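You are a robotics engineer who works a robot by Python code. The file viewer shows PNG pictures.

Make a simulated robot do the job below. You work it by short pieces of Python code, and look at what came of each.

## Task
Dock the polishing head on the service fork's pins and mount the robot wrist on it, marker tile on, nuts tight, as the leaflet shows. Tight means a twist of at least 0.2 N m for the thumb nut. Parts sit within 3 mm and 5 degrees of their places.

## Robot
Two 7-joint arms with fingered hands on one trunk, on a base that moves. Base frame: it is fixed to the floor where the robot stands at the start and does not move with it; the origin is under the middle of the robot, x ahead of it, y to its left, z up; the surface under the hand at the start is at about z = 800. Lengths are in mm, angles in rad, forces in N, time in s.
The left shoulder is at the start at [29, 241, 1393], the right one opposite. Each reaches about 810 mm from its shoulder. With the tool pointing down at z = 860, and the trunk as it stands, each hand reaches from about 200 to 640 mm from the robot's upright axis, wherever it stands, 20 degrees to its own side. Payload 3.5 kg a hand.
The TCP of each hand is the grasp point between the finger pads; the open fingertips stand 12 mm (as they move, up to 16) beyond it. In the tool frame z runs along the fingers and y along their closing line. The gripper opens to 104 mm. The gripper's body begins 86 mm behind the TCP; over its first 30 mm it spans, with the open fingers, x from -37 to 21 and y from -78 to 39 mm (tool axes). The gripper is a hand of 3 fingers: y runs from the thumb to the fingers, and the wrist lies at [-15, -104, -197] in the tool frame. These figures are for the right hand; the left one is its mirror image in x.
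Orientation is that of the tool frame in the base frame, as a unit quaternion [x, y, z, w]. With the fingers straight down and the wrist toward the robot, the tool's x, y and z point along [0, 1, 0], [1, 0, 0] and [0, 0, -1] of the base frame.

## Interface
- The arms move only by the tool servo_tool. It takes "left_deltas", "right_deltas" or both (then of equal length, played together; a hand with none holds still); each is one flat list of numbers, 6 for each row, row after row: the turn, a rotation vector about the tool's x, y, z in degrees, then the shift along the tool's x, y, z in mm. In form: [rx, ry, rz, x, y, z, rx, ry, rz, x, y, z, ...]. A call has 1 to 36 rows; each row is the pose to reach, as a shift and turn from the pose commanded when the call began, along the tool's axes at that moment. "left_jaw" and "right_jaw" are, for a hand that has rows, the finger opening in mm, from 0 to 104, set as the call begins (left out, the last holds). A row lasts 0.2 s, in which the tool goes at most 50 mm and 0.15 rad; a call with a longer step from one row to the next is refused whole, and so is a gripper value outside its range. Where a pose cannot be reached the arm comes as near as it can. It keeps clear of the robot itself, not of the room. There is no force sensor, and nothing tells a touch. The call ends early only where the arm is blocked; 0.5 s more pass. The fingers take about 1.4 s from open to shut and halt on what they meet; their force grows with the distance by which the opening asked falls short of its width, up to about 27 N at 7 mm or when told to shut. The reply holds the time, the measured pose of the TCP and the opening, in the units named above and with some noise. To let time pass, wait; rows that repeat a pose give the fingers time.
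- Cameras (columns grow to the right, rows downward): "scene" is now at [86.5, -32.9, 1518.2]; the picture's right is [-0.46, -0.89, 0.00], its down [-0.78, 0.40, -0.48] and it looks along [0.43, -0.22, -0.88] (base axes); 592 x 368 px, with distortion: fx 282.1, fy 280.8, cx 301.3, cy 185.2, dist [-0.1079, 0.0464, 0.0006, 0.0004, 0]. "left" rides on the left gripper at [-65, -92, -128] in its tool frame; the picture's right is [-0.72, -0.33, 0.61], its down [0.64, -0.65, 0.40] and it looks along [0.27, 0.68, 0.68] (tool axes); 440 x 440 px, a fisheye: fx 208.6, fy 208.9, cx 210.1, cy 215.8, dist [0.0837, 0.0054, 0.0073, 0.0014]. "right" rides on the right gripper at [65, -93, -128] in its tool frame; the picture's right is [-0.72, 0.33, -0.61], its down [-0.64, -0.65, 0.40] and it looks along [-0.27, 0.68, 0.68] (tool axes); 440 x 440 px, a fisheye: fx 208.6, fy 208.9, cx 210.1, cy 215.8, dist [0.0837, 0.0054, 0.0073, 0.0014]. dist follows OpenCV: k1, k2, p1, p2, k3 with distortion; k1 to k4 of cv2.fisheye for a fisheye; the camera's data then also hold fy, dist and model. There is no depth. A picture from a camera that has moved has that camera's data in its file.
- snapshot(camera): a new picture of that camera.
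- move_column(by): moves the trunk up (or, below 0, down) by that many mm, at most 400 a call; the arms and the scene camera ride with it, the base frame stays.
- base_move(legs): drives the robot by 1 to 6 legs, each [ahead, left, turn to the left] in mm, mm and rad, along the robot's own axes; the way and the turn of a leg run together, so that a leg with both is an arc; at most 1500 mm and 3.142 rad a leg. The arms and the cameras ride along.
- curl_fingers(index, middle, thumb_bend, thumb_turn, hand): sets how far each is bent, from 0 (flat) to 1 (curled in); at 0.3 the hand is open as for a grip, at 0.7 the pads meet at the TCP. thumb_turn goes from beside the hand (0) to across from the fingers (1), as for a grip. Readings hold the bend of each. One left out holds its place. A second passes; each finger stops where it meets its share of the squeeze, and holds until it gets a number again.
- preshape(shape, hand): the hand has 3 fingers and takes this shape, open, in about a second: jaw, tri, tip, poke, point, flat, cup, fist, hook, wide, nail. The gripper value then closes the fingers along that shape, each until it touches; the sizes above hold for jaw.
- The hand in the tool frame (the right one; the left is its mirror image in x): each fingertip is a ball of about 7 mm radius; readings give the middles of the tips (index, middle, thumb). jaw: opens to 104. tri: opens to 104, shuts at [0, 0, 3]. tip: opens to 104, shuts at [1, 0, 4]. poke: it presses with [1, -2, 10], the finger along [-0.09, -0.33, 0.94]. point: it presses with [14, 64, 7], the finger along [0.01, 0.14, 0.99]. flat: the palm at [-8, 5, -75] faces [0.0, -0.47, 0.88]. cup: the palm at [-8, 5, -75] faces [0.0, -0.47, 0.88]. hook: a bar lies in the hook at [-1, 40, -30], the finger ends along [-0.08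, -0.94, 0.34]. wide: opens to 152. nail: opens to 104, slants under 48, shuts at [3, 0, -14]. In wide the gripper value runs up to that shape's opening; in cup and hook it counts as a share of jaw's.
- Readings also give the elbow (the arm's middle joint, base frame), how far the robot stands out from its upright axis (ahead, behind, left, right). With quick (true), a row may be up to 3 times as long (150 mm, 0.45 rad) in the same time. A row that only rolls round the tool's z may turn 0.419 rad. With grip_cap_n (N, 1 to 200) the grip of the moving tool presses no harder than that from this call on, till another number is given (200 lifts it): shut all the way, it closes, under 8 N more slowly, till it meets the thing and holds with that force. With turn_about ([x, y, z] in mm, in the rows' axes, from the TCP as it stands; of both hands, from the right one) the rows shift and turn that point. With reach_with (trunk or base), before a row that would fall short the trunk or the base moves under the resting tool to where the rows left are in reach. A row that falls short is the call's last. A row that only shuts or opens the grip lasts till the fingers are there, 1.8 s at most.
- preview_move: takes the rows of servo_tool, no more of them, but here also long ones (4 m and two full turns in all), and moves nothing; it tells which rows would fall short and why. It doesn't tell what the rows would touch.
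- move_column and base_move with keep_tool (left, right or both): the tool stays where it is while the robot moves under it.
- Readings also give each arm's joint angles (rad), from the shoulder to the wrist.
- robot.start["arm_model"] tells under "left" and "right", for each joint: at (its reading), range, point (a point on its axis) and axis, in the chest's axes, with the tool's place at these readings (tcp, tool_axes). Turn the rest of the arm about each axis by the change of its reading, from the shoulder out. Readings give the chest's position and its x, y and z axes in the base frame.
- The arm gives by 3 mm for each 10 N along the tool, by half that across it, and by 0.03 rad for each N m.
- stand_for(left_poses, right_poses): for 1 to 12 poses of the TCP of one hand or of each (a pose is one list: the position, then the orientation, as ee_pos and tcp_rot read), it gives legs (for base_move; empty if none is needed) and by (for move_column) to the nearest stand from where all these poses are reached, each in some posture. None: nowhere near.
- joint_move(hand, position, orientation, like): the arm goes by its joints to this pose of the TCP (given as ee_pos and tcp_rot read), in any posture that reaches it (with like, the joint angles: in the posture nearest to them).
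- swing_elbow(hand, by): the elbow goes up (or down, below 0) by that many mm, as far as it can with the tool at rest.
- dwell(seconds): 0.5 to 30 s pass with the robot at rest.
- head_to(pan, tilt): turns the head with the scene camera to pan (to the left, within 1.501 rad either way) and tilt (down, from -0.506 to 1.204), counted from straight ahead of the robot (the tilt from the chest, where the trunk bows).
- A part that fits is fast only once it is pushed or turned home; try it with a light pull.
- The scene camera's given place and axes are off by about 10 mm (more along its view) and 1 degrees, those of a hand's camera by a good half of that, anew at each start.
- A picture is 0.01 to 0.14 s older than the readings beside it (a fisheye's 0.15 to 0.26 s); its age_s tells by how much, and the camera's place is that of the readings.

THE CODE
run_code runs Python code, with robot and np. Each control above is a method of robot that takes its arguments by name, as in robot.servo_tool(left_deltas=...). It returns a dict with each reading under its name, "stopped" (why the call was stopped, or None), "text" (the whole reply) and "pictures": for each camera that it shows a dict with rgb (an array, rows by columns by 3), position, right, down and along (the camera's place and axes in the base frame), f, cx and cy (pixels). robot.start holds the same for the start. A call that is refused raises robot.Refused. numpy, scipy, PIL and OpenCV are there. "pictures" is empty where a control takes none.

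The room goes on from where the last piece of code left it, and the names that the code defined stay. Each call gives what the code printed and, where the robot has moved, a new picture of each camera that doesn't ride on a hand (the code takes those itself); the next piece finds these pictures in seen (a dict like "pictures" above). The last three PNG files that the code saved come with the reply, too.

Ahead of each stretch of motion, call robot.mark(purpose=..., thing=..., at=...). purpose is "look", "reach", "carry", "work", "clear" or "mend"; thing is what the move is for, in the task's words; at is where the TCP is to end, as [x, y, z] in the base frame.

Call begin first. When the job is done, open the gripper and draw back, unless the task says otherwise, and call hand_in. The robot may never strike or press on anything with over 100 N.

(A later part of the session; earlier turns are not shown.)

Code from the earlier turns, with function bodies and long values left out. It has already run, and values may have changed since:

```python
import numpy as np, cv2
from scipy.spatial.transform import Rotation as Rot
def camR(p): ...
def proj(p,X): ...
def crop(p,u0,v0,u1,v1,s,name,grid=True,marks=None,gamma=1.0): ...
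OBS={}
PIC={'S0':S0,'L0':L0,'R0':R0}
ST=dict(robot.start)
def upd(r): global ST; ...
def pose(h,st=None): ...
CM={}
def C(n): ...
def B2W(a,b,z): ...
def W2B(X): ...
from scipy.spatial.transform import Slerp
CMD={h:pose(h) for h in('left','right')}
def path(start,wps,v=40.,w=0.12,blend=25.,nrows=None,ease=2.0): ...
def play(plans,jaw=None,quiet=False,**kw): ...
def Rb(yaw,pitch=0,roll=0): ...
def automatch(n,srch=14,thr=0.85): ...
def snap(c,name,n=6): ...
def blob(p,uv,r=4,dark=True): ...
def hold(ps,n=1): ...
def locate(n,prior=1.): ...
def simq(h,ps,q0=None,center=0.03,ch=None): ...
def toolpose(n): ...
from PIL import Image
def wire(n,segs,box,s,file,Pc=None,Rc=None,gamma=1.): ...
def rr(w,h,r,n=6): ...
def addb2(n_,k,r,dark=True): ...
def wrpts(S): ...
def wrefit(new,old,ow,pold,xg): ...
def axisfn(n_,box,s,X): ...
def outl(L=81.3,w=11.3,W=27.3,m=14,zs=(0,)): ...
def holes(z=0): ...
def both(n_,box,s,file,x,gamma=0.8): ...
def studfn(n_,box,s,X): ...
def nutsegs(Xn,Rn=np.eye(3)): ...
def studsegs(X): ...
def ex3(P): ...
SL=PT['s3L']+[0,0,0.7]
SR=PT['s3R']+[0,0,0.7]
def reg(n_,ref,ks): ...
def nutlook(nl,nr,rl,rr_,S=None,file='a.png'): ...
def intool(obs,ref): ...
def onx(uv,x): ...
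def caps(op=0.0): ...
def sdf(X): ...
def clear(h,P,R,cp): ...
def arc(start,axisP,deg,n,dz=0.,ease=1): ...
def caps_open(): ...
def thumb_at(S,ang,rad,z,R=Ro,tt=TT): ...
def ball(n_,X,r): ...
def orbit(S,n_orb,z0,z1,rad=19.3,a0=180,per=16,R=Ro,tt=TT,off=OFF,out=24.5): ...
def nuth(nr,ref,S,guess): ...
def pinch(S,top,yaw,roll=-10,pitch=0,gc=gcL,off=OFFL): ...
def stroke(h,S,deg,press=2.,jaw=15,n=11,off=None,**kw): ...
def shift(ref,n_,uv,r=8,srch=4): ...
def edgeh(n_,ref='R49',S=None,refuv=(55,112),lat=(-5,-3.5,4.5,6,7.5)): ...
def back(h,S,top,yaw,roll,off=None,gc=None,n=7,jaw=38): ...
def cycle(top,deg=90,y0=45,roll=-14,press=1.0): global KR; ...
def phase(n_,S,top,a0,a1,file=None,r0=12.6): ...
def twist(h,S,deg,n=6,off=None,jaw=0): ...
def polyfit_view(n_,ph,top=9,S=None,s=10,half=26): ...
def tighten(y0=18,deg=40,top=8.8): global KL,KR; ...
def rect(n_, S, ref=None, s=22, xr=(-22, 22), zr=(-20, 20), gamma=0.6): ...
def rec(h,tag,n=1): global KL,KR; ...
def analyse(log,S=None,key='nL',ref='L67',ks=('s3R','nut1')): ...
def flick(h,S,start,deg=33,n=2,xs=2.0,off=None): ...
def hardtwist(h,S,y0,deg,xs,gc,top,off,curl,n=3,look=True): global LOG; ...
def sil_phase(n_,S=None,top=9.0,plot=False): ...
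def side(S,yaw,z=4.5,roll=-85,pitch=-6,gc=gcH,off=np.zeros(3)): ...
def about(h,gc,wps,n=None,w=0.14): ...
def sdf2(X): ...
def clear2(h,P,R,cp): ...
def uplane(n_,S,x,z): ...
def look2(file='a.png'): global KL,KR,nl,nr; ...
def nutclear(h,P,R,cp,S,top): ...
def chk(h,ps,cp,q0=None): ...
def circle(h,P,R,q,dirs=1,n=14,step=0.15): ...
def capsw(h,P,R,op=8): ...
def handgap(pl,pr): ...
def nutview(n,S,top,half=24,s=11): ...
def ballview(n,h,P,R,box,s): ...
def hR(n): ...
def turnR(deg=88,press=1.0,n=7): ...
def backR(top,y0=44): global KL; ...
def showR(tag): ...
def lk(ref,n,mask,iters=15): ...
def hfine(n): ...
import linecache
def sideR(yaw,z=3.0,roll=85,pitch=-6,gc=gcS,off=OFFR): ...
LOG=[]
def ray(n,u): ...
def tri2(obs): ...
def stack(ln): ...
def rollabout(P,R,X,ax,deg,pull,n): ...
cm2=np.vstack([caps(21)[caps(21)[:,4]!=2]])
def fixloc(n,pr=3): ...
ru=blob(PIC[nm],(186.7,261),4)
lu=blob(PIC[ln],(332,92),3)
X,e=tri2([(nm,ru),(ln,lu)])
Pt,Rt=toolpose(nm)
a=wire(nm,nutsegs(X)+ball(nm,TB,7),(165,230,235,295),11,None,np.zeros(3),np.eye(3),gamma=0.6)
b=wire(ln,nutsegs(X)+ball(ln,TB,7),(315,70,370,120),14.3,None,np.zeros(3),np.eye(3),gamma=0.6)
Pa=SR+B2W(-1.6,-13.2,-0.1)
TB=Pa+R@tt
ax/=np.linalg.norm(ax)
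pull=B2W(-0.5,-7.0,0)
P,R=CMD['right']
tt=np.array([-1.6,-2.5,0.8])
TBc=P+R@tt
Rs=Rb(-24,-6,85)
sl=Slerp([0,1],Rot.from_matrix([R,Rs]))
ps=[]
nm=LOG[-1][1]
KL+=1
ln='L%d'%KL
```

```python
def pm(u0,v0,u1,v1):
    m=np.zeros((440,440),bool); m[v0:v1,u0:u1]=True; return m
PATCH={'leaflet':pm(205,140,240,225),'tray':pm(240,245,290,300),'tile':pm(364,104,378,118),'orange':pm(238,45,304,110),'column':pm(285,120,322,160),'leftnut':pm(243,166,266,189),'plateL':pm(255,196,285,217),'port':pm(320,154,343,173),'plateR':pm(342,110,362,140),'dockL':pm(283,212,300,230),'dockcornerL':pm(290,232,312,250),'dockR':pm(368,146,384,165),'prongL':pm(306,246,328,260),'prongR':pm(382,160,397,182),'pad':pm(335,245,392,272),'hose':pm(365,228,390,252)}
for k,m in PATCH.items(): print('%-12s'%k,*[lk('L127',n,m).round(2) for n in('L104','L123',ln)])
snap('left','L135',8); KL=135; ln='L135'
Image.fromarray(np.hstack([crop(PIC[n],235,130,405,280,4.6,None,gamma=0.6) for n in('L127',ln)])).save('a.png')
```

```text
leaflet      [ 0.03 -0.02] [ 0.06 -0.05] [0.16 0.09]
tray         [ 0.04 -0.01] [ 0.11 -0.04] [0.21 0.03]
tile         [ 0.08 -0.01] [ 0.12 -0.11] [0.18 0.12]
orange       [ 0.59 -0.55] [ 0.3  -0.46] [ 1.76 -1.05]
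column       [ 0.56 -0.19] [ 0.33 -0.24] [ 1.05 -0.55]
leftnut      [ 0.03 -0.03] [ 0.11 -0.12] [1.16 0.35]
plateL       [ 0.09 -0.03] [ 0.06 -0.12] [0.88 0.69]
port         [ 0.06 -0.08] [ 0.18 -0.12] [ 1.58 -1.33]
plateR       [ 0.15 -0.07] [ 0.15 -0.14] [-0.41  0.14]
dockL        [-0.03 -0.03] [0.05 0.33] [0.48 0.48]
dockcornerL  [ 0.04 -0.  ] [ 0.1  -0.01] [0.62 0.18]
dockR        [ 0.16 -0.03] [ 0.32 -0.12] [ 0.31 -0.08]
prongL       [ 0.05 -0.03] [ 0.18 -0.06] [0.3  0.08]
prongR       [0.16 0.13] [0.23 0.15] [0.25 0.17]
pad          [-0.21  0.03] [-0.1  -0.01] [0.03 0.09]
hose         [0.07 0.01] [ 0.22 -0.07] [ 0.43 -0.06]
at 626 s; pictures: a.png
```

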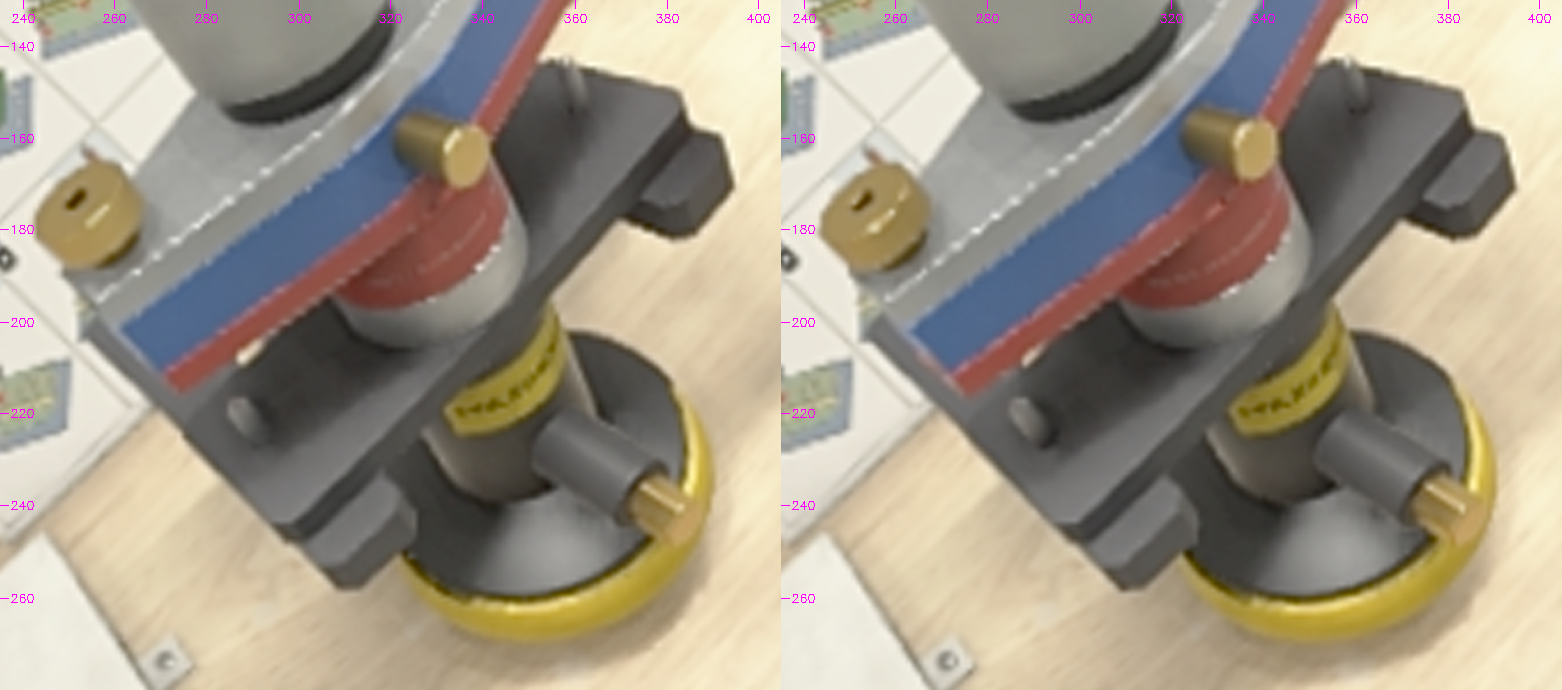

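```python
ks=sorted([k for k in linecache.cache if str(k).startswith('code') and k[4:].isdigit()],key=lambda s:int(s[4:]))
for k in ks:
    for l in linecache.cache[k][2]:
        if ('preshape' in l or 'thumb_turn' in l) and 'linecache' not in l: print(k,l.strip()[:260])
nm=LOG[-1][1]; fixloc(nm,4); fixloc(ln,2)
ru=blob(PIC[nm],(178.5,262),4); lu=blob(PIC[ln],(331,93.3),3); X,e=tri2([(nm,ru),(ln,lu)]); Pt,Rt=toolpose(nm)
print('nut top',W2B(X-SR).round(1),e,'in tool',(Rt.T@(X-Pt)).round(1),'true-cmd',W2B(Pt-CMD['right'][0]).round(1),np.degrees(Rot.from_matrix(Rt@CMD['right'][1].T).as_rotvec()))
print(sil_phase(nm,SR,8.4),sil_phase('R100',SR,8.4),sil_phase('R106',SR,8.4),sil_phase('R107',SR,8.4),sil_phase('R105',SR,8.4),sil_phase('R103',SR,8.4))
print([(l[0],l[1]) for l in LOG])
```

```text
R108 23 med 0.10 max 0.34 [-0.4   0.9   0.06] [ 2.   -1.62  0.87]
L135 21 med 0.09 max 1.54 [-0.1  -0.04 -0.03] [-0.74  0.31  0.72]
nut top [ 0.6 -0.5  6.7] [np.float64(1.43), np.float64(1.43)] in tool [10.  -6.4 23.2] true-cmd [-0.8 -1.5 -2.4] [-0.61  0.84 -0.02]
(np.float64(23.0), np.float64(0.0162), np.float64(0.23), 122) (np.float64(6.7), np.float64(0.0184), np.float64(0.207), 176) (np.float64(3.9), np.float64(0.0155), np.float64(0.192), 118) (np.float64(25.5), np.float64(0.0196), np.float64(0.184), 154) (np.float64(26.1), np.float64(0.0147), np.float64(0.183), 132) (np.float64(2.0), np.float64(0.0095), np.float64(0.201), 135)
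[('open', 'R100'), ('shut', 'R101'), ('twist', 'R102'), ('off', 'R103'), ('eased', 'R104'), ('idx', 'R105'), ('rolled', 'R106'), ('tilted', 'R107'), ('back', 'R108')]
at 626 s; pictures: none, as the robot has not moved
```

```python
NR=SR+B2W(0.6,-0.1,3.3)   # middle of the knurl
Rq=Rb(4,0,85); wait=(NR-Rq@np.array([1.5,0,40]),Rq)
robot.mark(purpose='mend',thing='thumb nut',at=[float(x) for x in wait[0]])
P,R=CMD['right']; ps=path(CMD['right'],[(P-R[:,2]*9,Rb(-18,-5,85)),wait],v=12,w=0.11,blend=10)
print(len(ps),[clear2('right',*p,cm2)[0] for p in ps],simq('right',ps,center=0)[-1].round(2))
r=play({'right':ps})
r=upd(robot.preshape(shape='tip',hand='right')); showR('tip'); print(r['text'][:900])
rec('right','tip',4); nm=LOG[-1][1]; KL+=1; ln='L%d'%KL; snap('left',ln,4)
Image.fromarray(np.hstack([crop(PIC[nm],130,130,330,330,4,None,gamma=0.7),crop(PIC[ln],305,25,425,145,800/120,None,gamma=0.7)])).save('a.png')
```

```text
7 [np.float64(15.5), np.float64(17.7), np.float64(17.8), np.float64(20.4), np.float64(22.9), np.float64(24.6), np.float64(25.1)] [   0.96    0.65   -2.22    1.08    1.11    1.07    1.67    0.    290.47 -477.62 1311.65]
right t 628.0 P [ 443.8 -303.1 1059.7] bench [ 490.84 -218.86 1059.7 ] err [-0.44  0.04  1.64] rot err [ 0.   -0.1   0.16] w 28.4 q [ 0.95  0.65 -2.2   1.08  1.09  1.06  1.67] chest [  59.   -85.8 1473.9] stopped None
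tip err [-0.5 -0.2  1.5] [-0.1 -0.1  0. ] [[0.0, 56.9, 2.7], [-9.1, -3.6, -42.1], [1.1, -59.0, 2.5]] [0.31, 0.9, 0.21, 1.0] 628.9
time_s: 628.9
left_ee_pos: [416.2, -34.0, 1075.1]
left_tcp_rot: [0.797, 0.587, 0.083, 0.113]
left_gripper_width: 41.8
left_shape: jaw
left_bend: [0.54, 0.54, 0.54, 1.0]
left_fingertips: [[-5.7, 28.6, 4.5], [11.6, 28.1, 3.5], [0.3, -29.0, 2.5]]
left_joint angles: [-0.063, 0.503, -0.798, 2.231, -0.394, -1.166, 0.895]
left_elbow: [147.0, 274.0, 1196.8]
right_ee_pos: [443.7, -303.2, 1059.6]
right_tcp_rot: [0.549, 0.493, 0.503, -0.45]
right_gripper_width: 97.5
right_shape: tip
right_bend: [0.31, 0.9, 0.21, 1.0]
right_fingertips: [[0.0, 56.9, 2.7], [-9.1, -3.6, -42.1], [1.1, -59.0, 2.5]]
right_joint angles: [0.951, 0.651, -2.201, 1.084, 1.096, 1.063, 1.67]
right_elbow: [197.4, -521.3, 1314.9]
trunk travel left (down, up): [-568.0, 186.0]
robot x, y, heading: [56.0, -85.9, -0.187]
stands out: [486.0, 240.0, 441.0, 478.0]
chest position: [59.1, -85.8, 1473.9]
chest axes: [[0.9836, -0.1802, -0.00
at 630 s; pictures: scene, a.png
```

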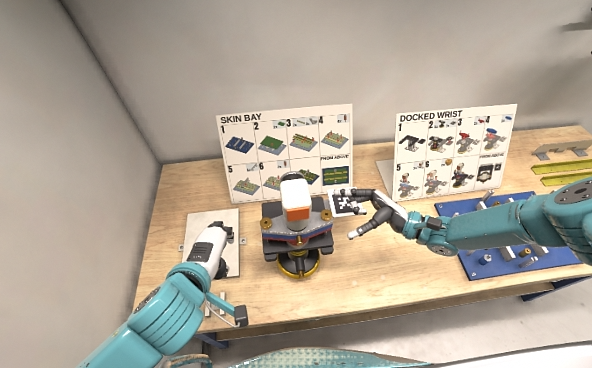

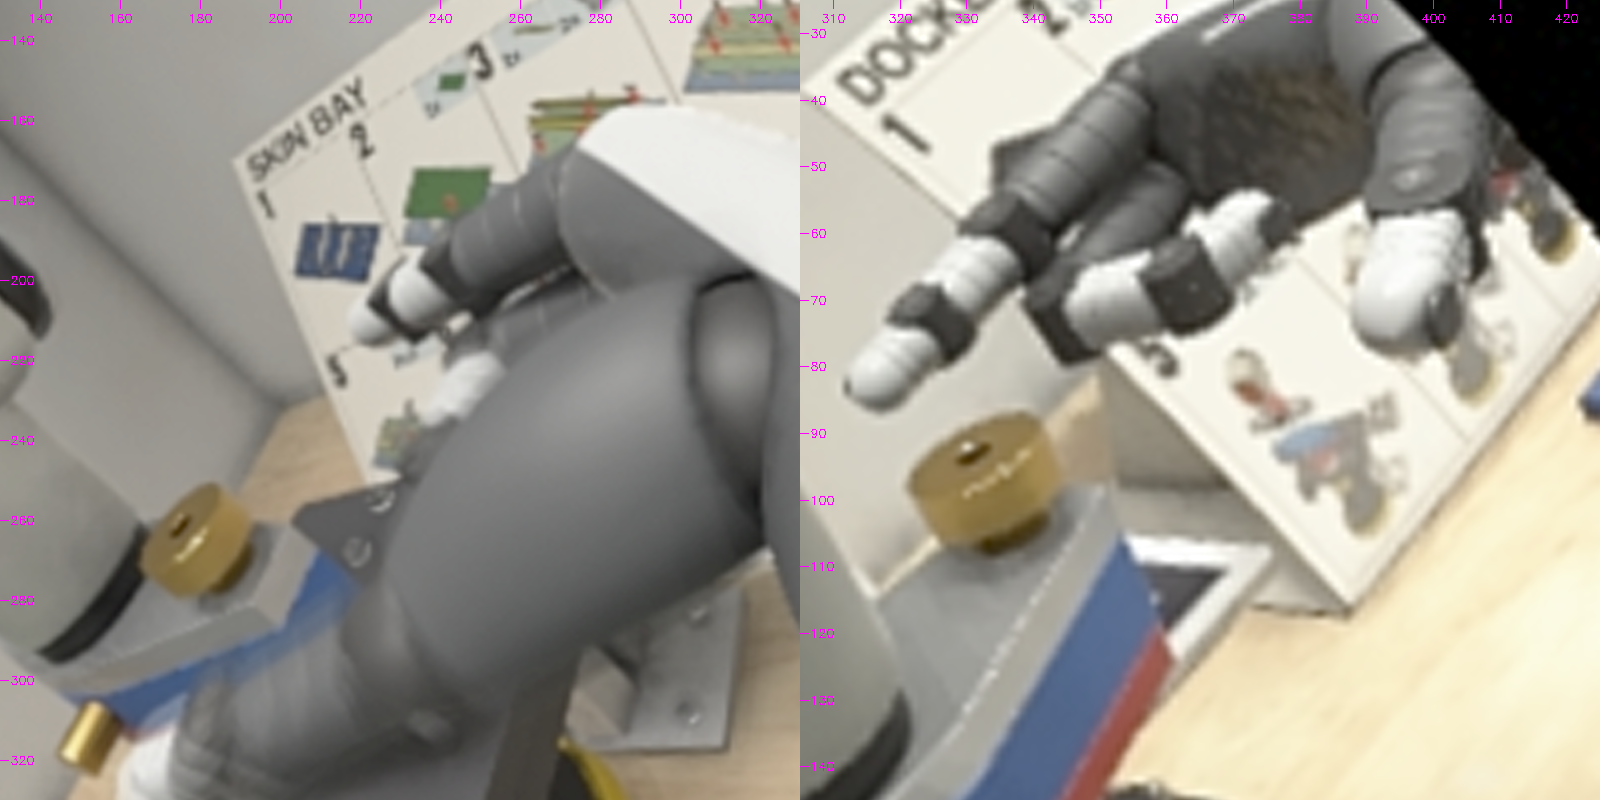

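```python
gcP=np.array([0.7,-0.5,2.0]); OFS=B2W(-0.8,0.8,-0.4)
def tipP(yaw,gc=gcP,roll=86): R=Rb(yaw,0,roll); return (NR+OFS-R@gc,R)
tg=tipP(11); ps=path(CMD['right'],[tg],v=12,ease=1.5)
o=simq('right',ps+arc(tg,NR,-24,3),center=0); print(o[[len(ps)-1,-1]].round(2))
robot.mark(purpose='reach',thing='thumb nut',at=[float(x) for x in tg[0]])
r=play({'right':hold(ps,1)},{'right':46}); showR('at nut')
LOG=[]; rec('right','open',6); nm=LOG[-1][1]; KL+=1; ln='L%d'%KL; snap('left',ln,6)
fixloc(nm,3); fixloc(ln,2)
ru=blob(PIC[nm],tuple(proj(C(nm),NR+[0,0,5])),5); ru=blob(PIC[nm],ru,4); lu=blob(PIC[ln],(331,93.3),3); X,e=tri2([(nm,ru),(ln,lu)]); Pt,Rt=toolpose(nm)
print(ru,'nut top',W2B(X-SR).round(1),e,'mid in tool',(Rt.T@(X-[0,0,5]-Pt)).round(1),'true-cmd',W2B(Pt-CMD['right'][0]).round(1),np.degrees(Rot.from_matrix(Rt@CMD['right'][1].T).as_rotvec()))
print(sil_phase(nm,SR,8.4))
Image.fromarray(np.hstack([ballview(ln,'right',*pose('right'),(295,60,385,130),9),ballview(nm,'right',Pt,Rt,(160,200,250,326),5)])).save('a.png')
```

```text
[[   0.96    0.53   -2.23    0.97    1.03    1.1     1.77    0.02  303.79 -447.3  1301.14]
 [   0.77    0.68   -1.95    1.35    1.45    0.93    1.18    0.01  258.26 -483.99 1284.53]]
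right t 631.7 P [ 448.1 -264.4 1054.9] bench [ 488.15 -180.02 1054.9 ] err [-0.4   0.11 -0.21] rot err [ 0.05 -0.15  0.05] w 41.2 q [ 0.92  0.55 -2.14  0.97  0.94  1.06  1.79] chest [  59.1  -85.9 1473.5] stopped None
at nut err [-0.4  0.  -0.2] [ 0.  -0.1  0.1] [[0.4, 27.1, 4.6], [-8.7, -3.6, -48.0], [-0.7, -26.2, 2.5]] [0.54, 0.93, 0.54, 1.0] 631.7
R110 11 med 0.08 max 0.17 [0.02 0.02 0.05] [ 0.92 -0.15  1.95]
L137 20 med 0.11 max 1.40 [-0.08 -0.01 -0.02] [-0.64  0.35  0.26]
(np.float64(200.55769061260466), np.float64(250.4615249008374)) nut top [ 1.2 -0.   8. ] [np.float64(0.07), np.float64(0.07)] mid in tool [0.8 0.3 1.2] true-cmd [ 0.5 -0.1 -0.1] [-0.03 -0.13 -0.01]
(np.float64(18.7), np.float64(0.0143), np.float64(0.232), 157)
at 632 s; pictures: scene, a.png
```

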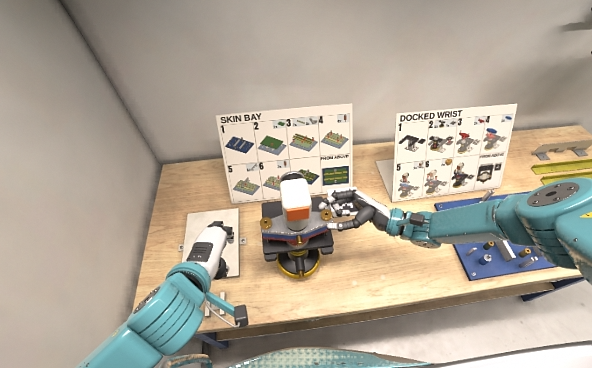

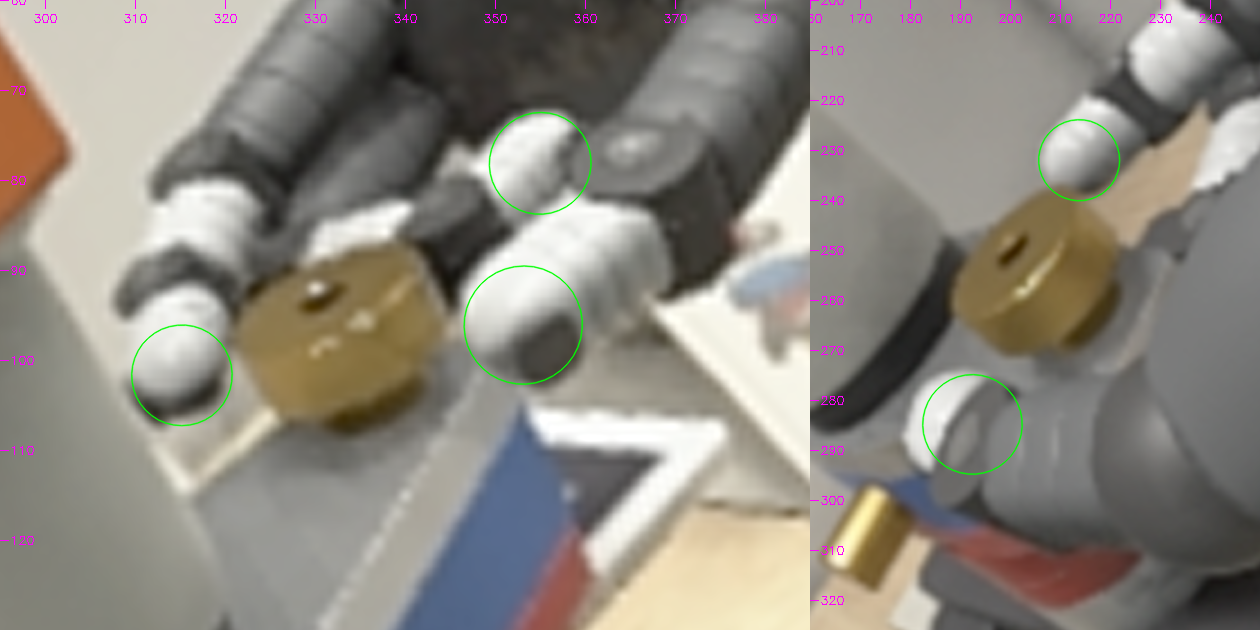

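```python
robot.mark(purpose='work',thing='thumb nut',at=[float(x) for x in CMD['right'][0]])
P0,R0c=CMD['right']; AXR=P0+R0c@np.array([0.8,0.3,1.5])
r=play({'right':[CMD['right']]},{'right':14},quiet=True); rec('right','shut',3); showR('shut')
def twistR(deg,push,n=2):
    ps=arc(CMD['right'],AXR,-deg,n,ease=0.4); ps=[(P_+R_[:,2]*push*min(1,(i+1)/max(n-1,1)),R_) for i,(P_,R_) in enumerate(ps)]
    r=play({'right':hold(ps,1)},quiet=True); rec('right','-%d'%deg,3); showR('twist'); return r
def lagR(log):
    for tag,nm,cm,rd,ft,bd,tm in log:
        import io,contextlib
        with contextlib.redirect_stdout(io.StringIO()): fixloc(nm,3)
        P,R=toolpose(nm); c=C(nm)
        ru=blob(PIC[nm],tuple(proj(c,NR+[0,0,5])),6); ru=blob(PIC[nm],ru,4)
        print('%-6s'%tag,nm,'cam shift',(cm[1].T@(P-cm[0])).round(1),'cam rot',np.degrees(Rot.from_matrix(R@cm[1].T).as_rotvec()).round(2),'| read shift',(cm[1].T@(rd[0]-cm[0])).round(1),'yaw %.2f'%np.degrees(Rot.from_matrix(rd[1]@cm[1].T).as_rotvec())[2],'| bore',np.round(ru,1),'phase',sil_phase(nm,SR,8.4)[:2],ft[0],ft[2])
r=twistR(9,3.0)
KL+=1; ln='L%d'%KL; snap('left',ln,3); print(stack(ln))
lagR(LOG)
Image.fromarray(np.hstack([crop(PIC[l[1]],170,215,245,300,6,None,gamma=0.7) for l in LOG])).save('a.png'); crop(PIC[ln],295,55,385,130,9,'b.png',gamma=0.7)
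```

```text
shut err [-0.   1.2  1.4] [-0.  0. -0.] [[2.2, 17.6, 3.5], [-8.5, -2.9, -52.8], [1.3, -15.7, 2.0]] [0.62, 0.97, 0.61, 1.0] 633.0
twist err [1.1 4.7 0.3] [0.  0.1 0.1] [[1.2, 14.3, 2.5], [-9.4, -1.1, -58.2], [0.8, -14.8, 2.5]] [0.64, 1.0, 0.62, 1.0] 634.1
('head top', array([ 2.22, -1.62]), 'plates', array([ 0.07, -0.04]))
open   R110 cam shift [-0.1  0.4 -0.2] cam rot [-0.03 -0.13 -0.01] | read shift [-0.2 -0.4  0.1] yaw 0.05 | bore [200.6 250.5] phase (np.float64(18.7), np.float64(0.0143)) [0.4, 27.1, 4.6] [-0.7, -26.2, 2.5]
shut   R111 cam shift [-0.6  0.6  1.7] cam rot [-0.1  -0.01  0.02] | read shift [1.5 0.2 1.1] yaw -0.01 | bore [201.3 249.5] phase (np.float64(20.3), np.float64(0.0058)) [2.2, 17.6, 3.5] [1.3, -15.7, 2.0]
-9     R112 cam shift [-0.2  0.2  3.6] cam rot [-0.12  0.28  0.2 ] | read shift [0.6 1.2 4.7] yaw 0.09 | bore [205.6 248.6] phase (np.float64(19.9), np.float64(0.0146)) [1.2, 14.3, 2.5] [0.8, -14.8, 2.5]
at 634 s; pictures: scene, a.png, b.png
```

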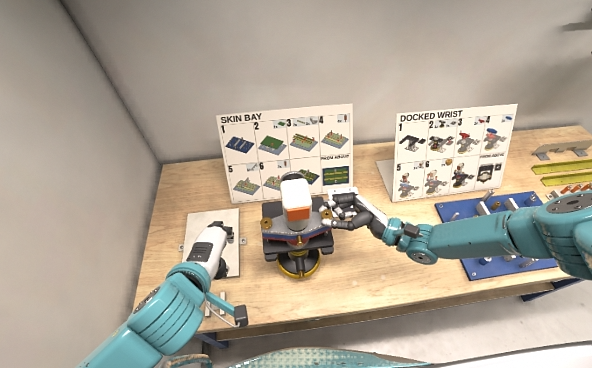

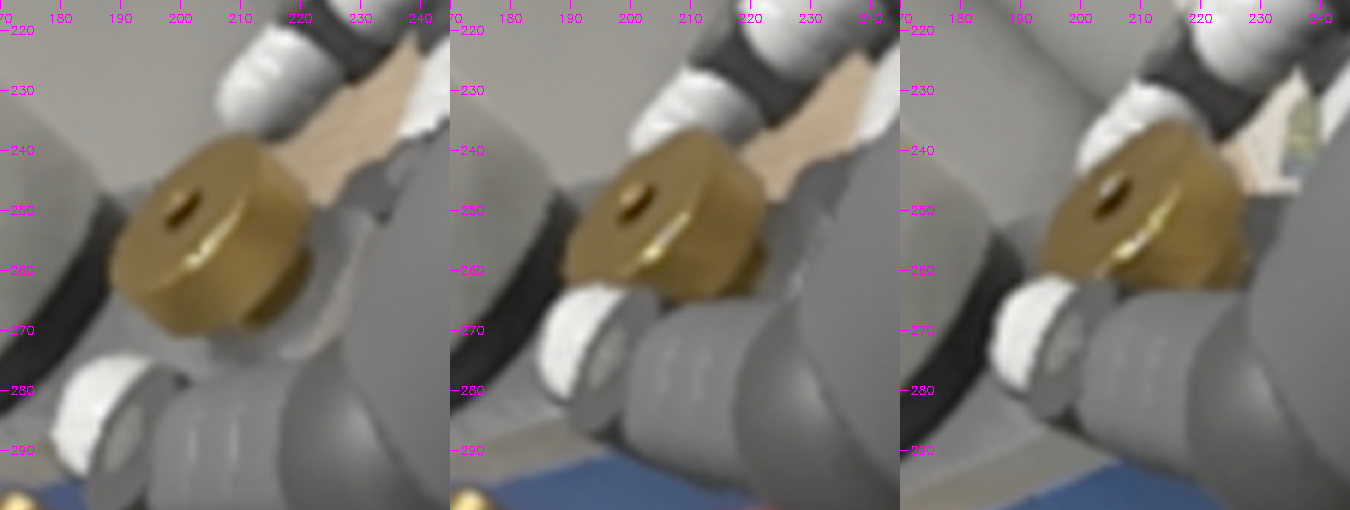

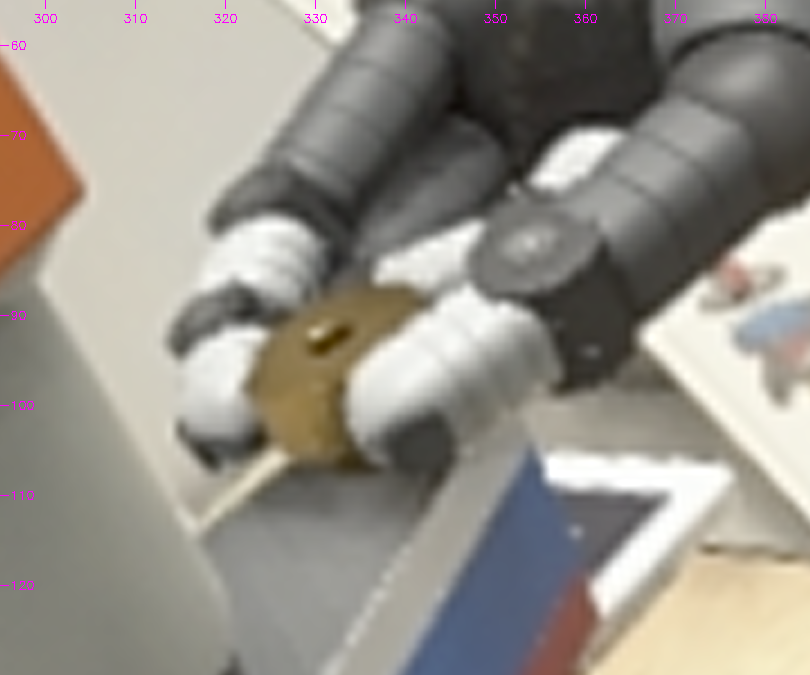

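```python
r=twistR(12,0.0)
KL+=1; ln='L%d'%KL; snap('left',ln,3); print(stack(ln))
lagR(LOG[-1:])
Image.fromarray(np.hstack([crop(PIC[l[1]],170,215,245,300,6,None,gamma=0.7) for l in LOG[-3:]])).save('a.png'); crop(PIC[ln],295,55,385,130,9,'b.png',gamma=0.7)
```

```text
twist err [0.2 5.7 1.7] [0.2 0.1 0.2] [[0.4, 14.8, 3.2], [-9.5, -2.0, -58.8], [0.7, -14.3, 1.2]] [0.64, 1.0, 0.62, 1.0] 635.2
('head top', array([ 2.49, -1.86]), 'plates', array([ 0.24, -0.08]))
-12    R113 cam shift [ 0.5 -0.7  5. ] cam rot [0.08 0.07 0.27] | read shift [ 2.1 -0.8  5.5] yaw 0.17 | bore [207.9 247.8] phase (np.float64(14.3), np.float64(0.0214)) [0.4, 14.8, 3.2] [0.7, -14.3, 1.2]
at 635 s; pictures: scene, a.png, b.png
```

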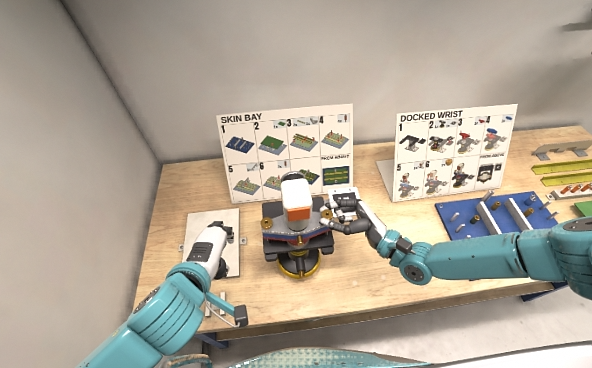

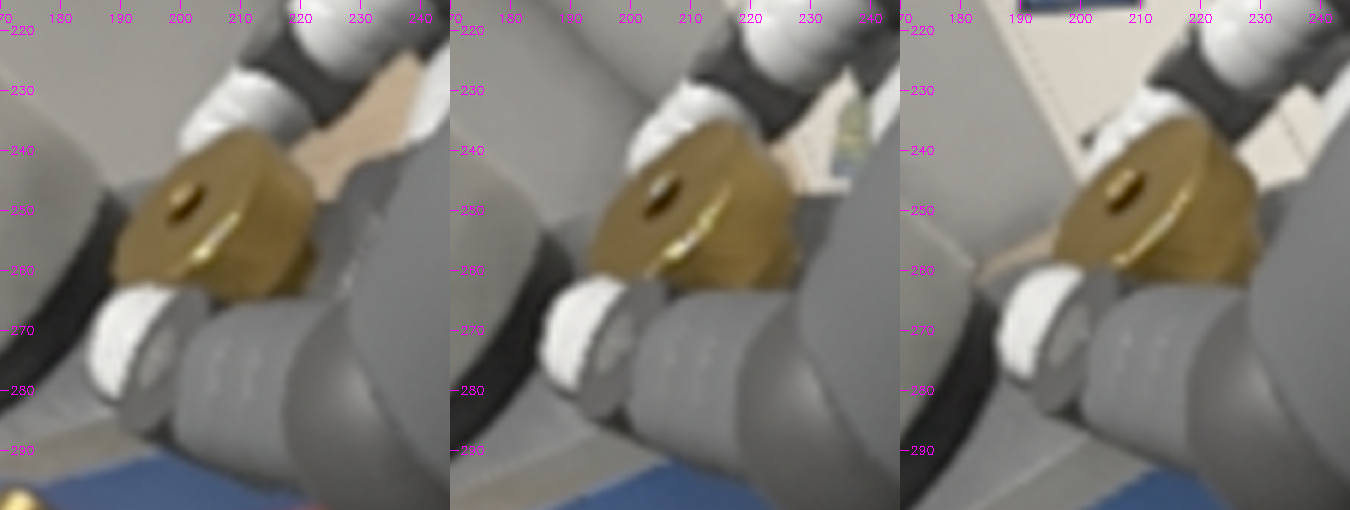

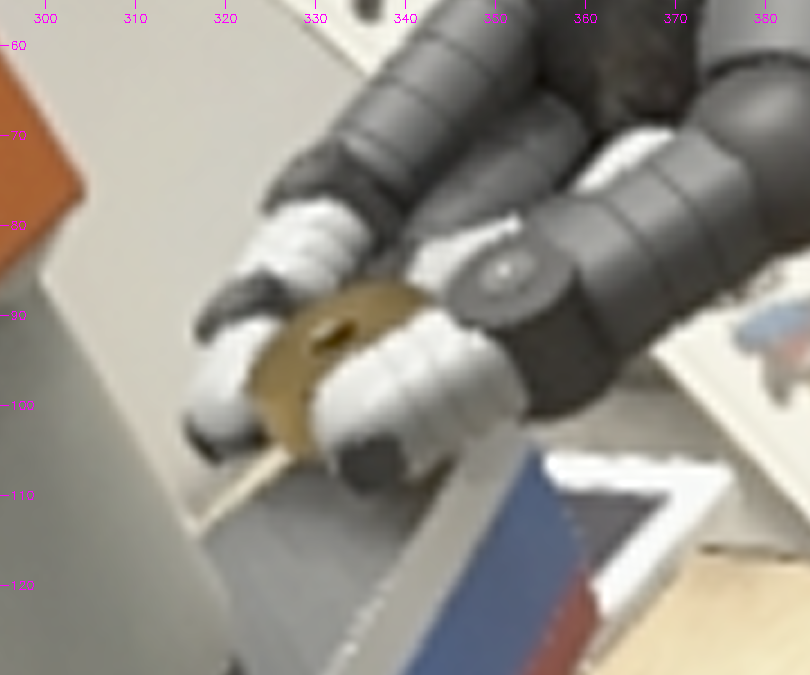

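```python
def yawof(R): v=W2B(R[:,2]); return np.degrees(np.arctan2(v[1],v[0]))
for k in range(87,96):
    n='L%d'%k; p=PIC[n]; s_=p['st']; Pr,Rr=pose('left',s_); Rs_=camR(p)@CM['left'][1].T; Pt,Rt=toolpose(n)
    print(n,s_['time_s'],'age',p['age_s'],'yaw read %.2f snap %.2f cam %.2f'%(yawof(Rr),yawof(Rs_),yawof(Rt)),'nut in tool',(Rt.T@(SL+[0,0,3.5]-Pt)).round(1),s_['left_fingertips'][0],s_['left_fingertips'][2],s_['left_bend'],sil_phase(n)[:2])
for k in list(range(100,103))+list(range(110,114)):
    n='R%d'%k; p=PIC[n]; s_=p['st']; Pr,Rr=pose('right',s_); Rs_=camR(p)@CM['right'][1].T; Pt,Rt=toolpose(n)
    print(n,s_['time_s'],'age',p['age_s'],'yaw read %.2f snap %.2f cam %.2f'%(yawof(Rr),yawof(Rs_),yawof(Rt)),'nut in tool',(Rt.T@(NR-Pt)).round(1),s_['right_fingertips'][0],s_['right_fingertips'][2],s_['right_bend'])
Image.fromarray(np.vstack([np.hstack([crop(PIC['L%d'%k],175,225,245,300,5,None,gamma=0.7) for k in kk]) for kk in((87,88,89,90),(91,92,93,94))])).save('a.png')
```

```text
L87 433.8 age 0.182 yaw read -68.51 snap -68.32 cam -68.40 nut in tool [-0.9 -1.3  4.7] [-5.6, 41.6, 4.0] [-0.5, -41.7, 2.8] [0.44, 0.44, 0.44, 0.99] (np.float64(29.2), np.float64(0.0111))
L88 439.5 age 0.195 yaw read -68.63 snap -68.58 cam -68.56 nut in tool [-2.9  1.5  1.5] [-7.8, 19.3, 2.9] [-2.3, -16.0, 4.6] [0.61, 0.44, 0.69, 1.0] (np.float64(3.8), np.float64(0.0137))
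L89 440.8 age 0.178 yaw read -81.68 snap -81.70 cam -81.51 nut in tool [-1.6  1.3 -0.1] [-7.5, 18.1, 2.6] [-0.2, -14.7, 5.1] [0.62, 0.44, 0.71, 1.0] (np.float64(12.7), np.float64(0.0151))
L90 441.8 age 0.19 yaw read -94.54 snap -94.60 cam -94.12 nut in tool [-1.4  1.5 -2.2] [-7.5, 18.1, 2.6] [0.2, -13.8, 4.2] [0.62, 0.44, 0.72, 1.0] (np.float64(23.7), np.float64(0.0114))
L91 443.8 age 0.185 yaw read -94.54 snap -94.48 cam -94.43 nut in tool [-2.7 -1.7  3.3] [-6.0, 40.8, 4.1] [-0.2, -43.3, 3.4] [0.44, 0.3, 0.44, 0.99] (np.float64(2.1), np.float64(0.0045))
L92 449.2 age 0.181 yaw read -70.59 snap -70.71 cam -70.58 nut in tool [-2.1  1.3  3.1] [-6.2, 19.8, 2.4] [-1.5, -15.5, 5.0] [0.62, 0.44, 0.69, 1.0] (np.float64(29.9), np.float64(0.0036))
L93 450.6 age 0.164 yaw read -93.95 snap -93.94 cam -93.55 nut in tool [-1.2  2.8  5. ] [-6.8, 19.4, 3.0] [1.1, -13.8, 5.2] [0.61, 0.44, 0.71, 1.0] (np.float64(9.6), np.float64(0.0116))
L94 452.5 age 0.192 yaw read -94.72 snap -94.73 cam -94.60 nut in tool [-2.2 -1.7  3.6] [-5.6, 43.5, 4.4] [0.0, -45.4, 2.4] [0.41, 0.3, 0.41, 0.99] (np.float64(23.2), np.float64(0.0079))
code161:15: RuntimeWarning: invalid value encountered in scalar divide
  if (a[0]-a[2])/a.sum()<0.17 or np.linalg.norm(d)<25: continue
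code161:22: RuntimeWarning: invalid value encountered in scalar divide
  y=np.nan_to_num(E-m); x=np.linalg.lstsq(A*w[:,None],y*w,rcond=None)[0]; cost.append((((y-A@x)*w)**2).sum()/(w**2).sum())
L95 459.7 age 0.183 yaw read -84.89 snap -61.01 cam -36.91 nut in tool [-196.7  -11.1 -165.5] [-6.2, 42.9, 3.9] [0.2, -44.6, 2.2] [0.42, 0.42, 0.44, 0.99] (np.float64(nan), np.float64(nan))
R100 602.9 age 0.227 yaw read 90.56 snap 90.48 cam 90.89 nut in tool [ 3.4 -0.2  3.5] [5.7, 40.1, 3.7] [0.2, -42.1, 3.0] [0.44, 0.44, 0.46, 0.99]
R101 604.1 age 0.23 yaw read 90.62 snap 90.55 cam 90.66 nut in tool [4.1 3.1 2.6] [8.1, 20.0, 3.0] [2.4, -13.4, 4.2] [0.6, 0.44, 0.68, 1.0]
R102 605.6 age 0.217 yaw read 65.52 snap 65.11 cam 65.52 nut in tool [ 3.6 -0.4  9.9] [8.3, 13.9, -0.2] [-2.4, 1.1, 1.6] [0.69, 0.44, 0.76, 1.0]
R110 631.7 age 0.217 yaw read 101.04 snap 100.93 cam 100.98 nut in tool [ 1.1 -0.3  1.2] [0.4, 27.1, 4.6] [-0.7, -26.2, 2.5] [0.54, 0.93, 0.54, 1.0]
R111 633.0 age 0.22 yaw read 100.99 snap 100.95 cam 101.02 nut in tool [ 1.6 -0.4 -0.6] [2.2, 17.6, 3.5] [1.3, -15.7, 2.0] [0.62, 0.97, 0.61, 1.0]
R112 634.1 age 0.222 yaw read 92.10 snap 92.06 cam 92.21 nut in tool [ 1.2 -0.  -5.6] [1.2, 14.3, 2.5] [0.8, -14.8, 2.5] [0.64, 1.0, 0.62, 1.0]
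R113 635.2 age 0.224 yaw read 80.18 snap 80.22 cam 80.28 nut in tool [ 0.5  0.9 -7. ] [0.4, 14.8, 3.2] [0.7, -14.3, 1.2] [0.64, 1.0, 0.62, 1.0]
at 635 s; pictures: a.png
```

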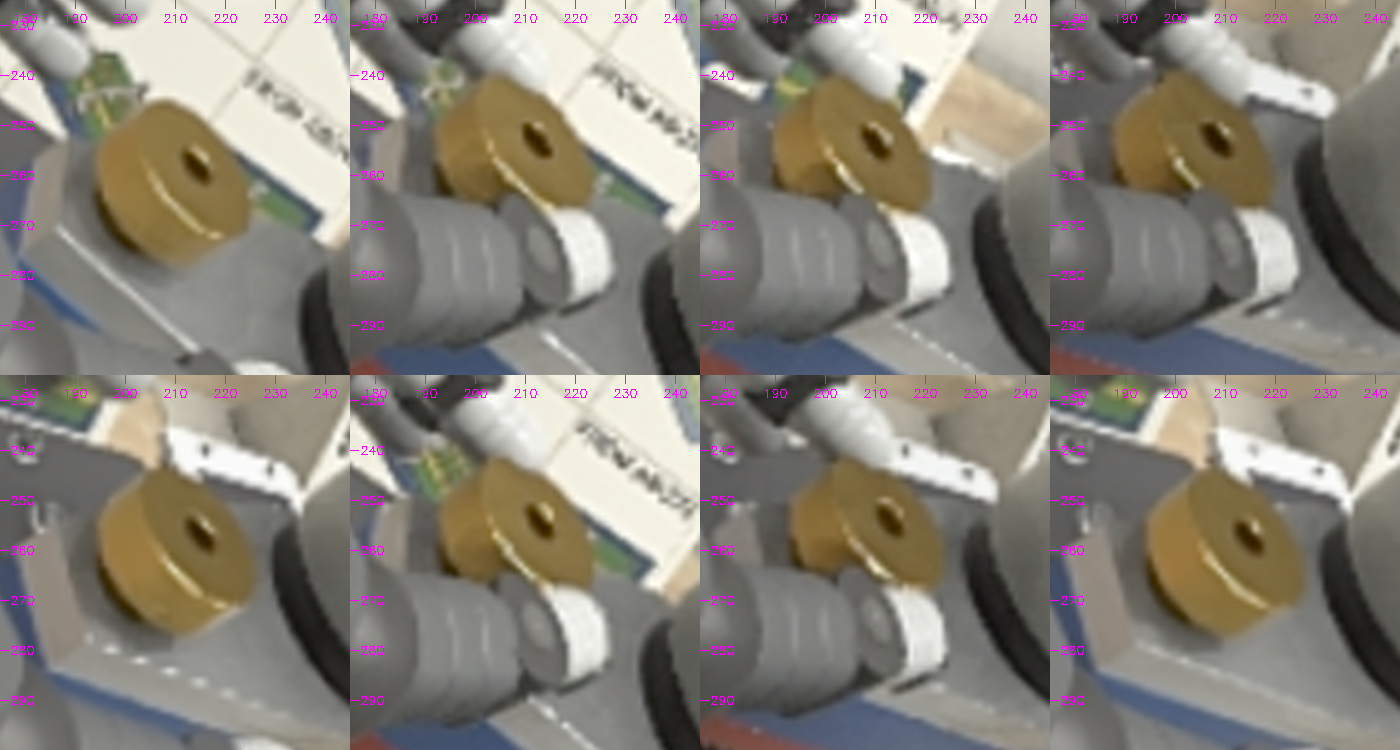

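```python
P,R=CMD['right']; tg=tipP(11,gc=np.array([0.7,-0.5,2.2]))
ps=[(P,R)]+about('right',np.array([0.7,-0.5,0.]),[tg],n=4)
r=play({'right':hold(ps,1)},{'right':42},quiet=True); showR('open')
LOG=[]; rec('right','open',8); lagR(LOG); print(sil_phase('R110',SR,8.4),sil_phase(LOG[0][1],SR,8.4))
KL+=1; ln='L%d'%KL; snap('left',ln,6); print(stack(ln),hfine(ln))
Image.fromarray(np.hstack([crop(PIC[n],182,230,230,278,16,None,gamma=0.7) for n in('R110',LOG[0][1])])).save('a.png')
```

```text
open err [-1.2  0.7 -0. ] [ 0.2 -0.   0. ] [[0.3, 28.0, 4.1], [-9.1, -3.4, -47.3], [0.5, -29.5, 3.0]] [0.53, 0.93, 0.52, 1.0] 637.5
open   R114 cam shift [-0.2  0.8 -0.3] cam rot [ 0.14 -0.03 -0.02] | read shift [ 0.  -1.   0.9] yaw 0.05 | bore [200.5 250.6] phase (np.float64(18.9), np.float64(0.0121)) [0.3, 28.0, 4.1] [0.5, -29.5, 3.0]
(np.float64(18.7), np.float64(0.0143), np.float64(0.232), 157) (np.float64(18.9), np.float64(0.0121), np.float64(0.238), 159)
('head top', array([ 1.48, -1.28]), 'plates', array([-0.08, -0.15])) 0.91
at 637 s; pictures: scene, a.png
```

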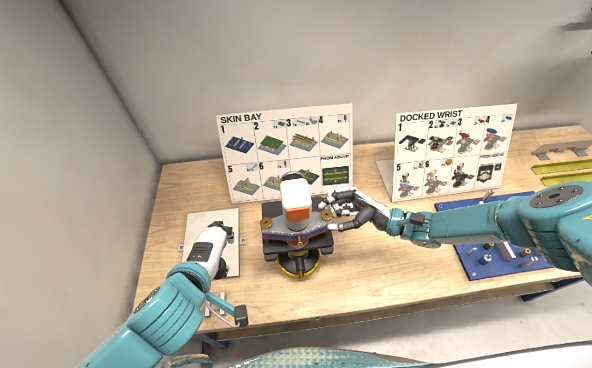

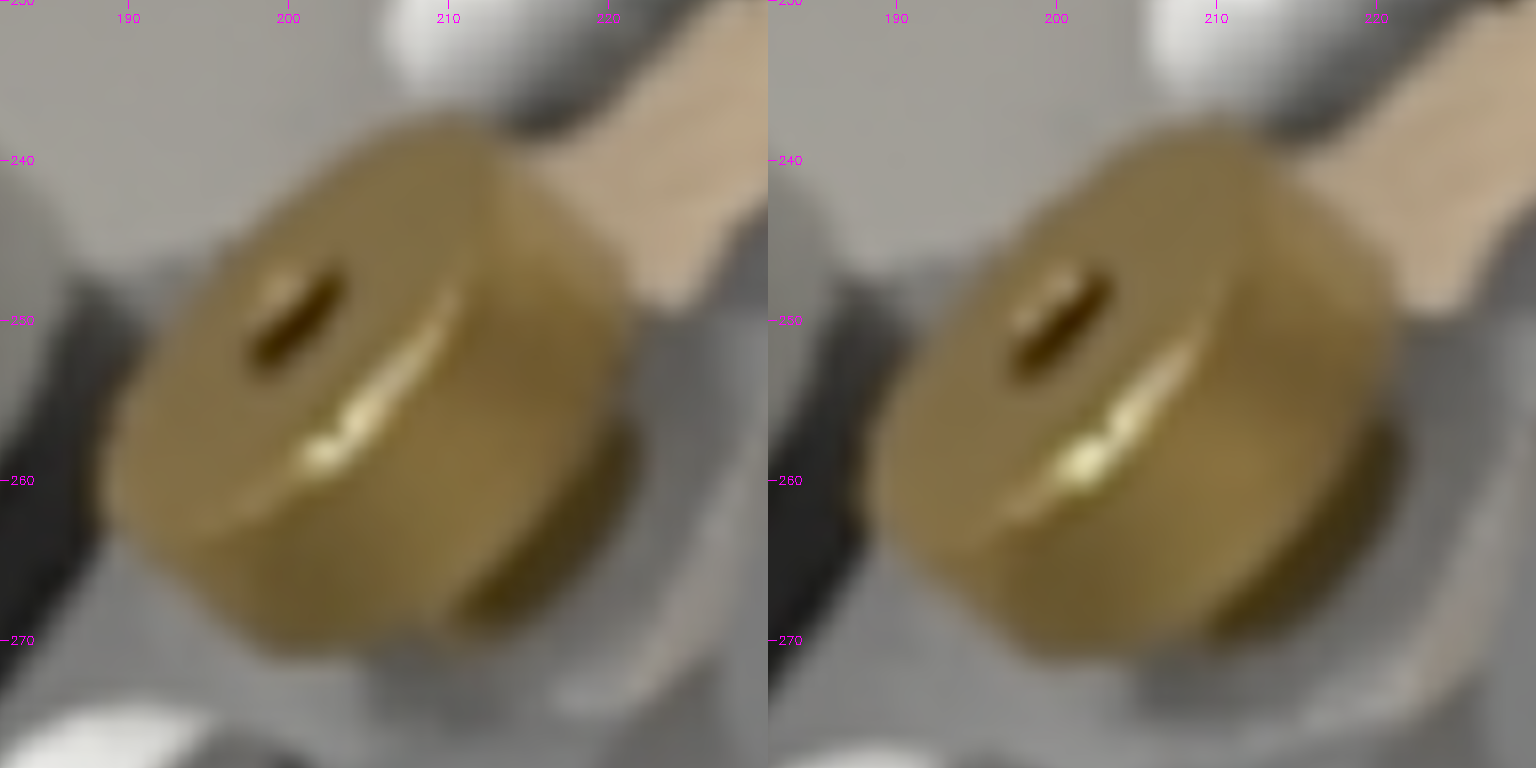

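```python
P,R=CMD['right']; AXR=P+R@np.array([0.8,0.0,1.4])
r=play({'right':[(P-R[:,2]*0.6,R)]},{'right':7},quiet=True); rec('right','shut',2); showR('shut')
ps=arc(CMD['right'],AXR,-15,2,ease=0.4)
r=play({'right':ps},quiet=True); rec('right','-15',1); showR('twist'); rec('right','later',3)
lagR(LOG)
Image.fromarray(np.hstack([crop(PIC[l[1]],170,215,245,300,5,None,gamma=0.7) for l in LOG])).save('a.png')
```

```text
shut err [-0.3  2.   2.2] [ 0.3 -0.1  0.1] [[0.0, 16.5, 3.8], [-9.2, -2.8, -51.3], [-0.1, -16.6, 2.0]] [0.62, 0.96, 0.62, 1.0] 638.8
twist err [0.2 6.2 1.2] [-0.  -0.2  0.3] [[-0.7, 15.9, 4.1], [-7.7, -2.5, -58.0], [0.3, -14.0, 1.9]] [0.63, 1.0, 0.63, 1.0] 639.7
open   R114 cam shift [-0.2  0.8 -0.3] cam rot [ 0.14 -0.03 -0.02] | read shift [ 0.  -1.   0.9] yaw 0.05 | bore [200.5 250.6] phase (np.float64(18.9), np.float64(0.0121)) [0.3, 28.0, 4.1] [0.5, -29.5, 3.0]
shut   R115 cam shift [0.9 0.1 2.1] cam rot [0.1  0.03 0.04] | read shift [2.4 0.1 1.8] yaw 0.05 | bore [202.3 250.6] phase (np.float64(18.2), np.float64(0.0102)) [0.0, 16.5, 3.8] [-0.1, -16.6, 2.0]
-15    R116 cam shift [ 1.5 -2.9  7.5] cam rot [-0.18 -0.12  1.08] | read shift [ 1.7 -0.2  6.1] yaw 0.33 | bore [206.3 249.5] phase (np.float64(15.7), np.float64(0.0131)) [-0.7, 15.9, 4.1] [0.3, -14.0, 1.9]
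later  R117 cam shift [ 1.4 -2.9  7.5] cam rot [-0.18 -0.12  1.08] | read shift [ 1.7 -0.2  6.1] yaw 0.33 | bore [206.3 249.5] phase (np.float64(15.9), np.float64(0.0133)) [-0.7, 15.9, 4.1] [0.3, -14.0, 1.9]
at 640 s; pictures: scene, a.png
```

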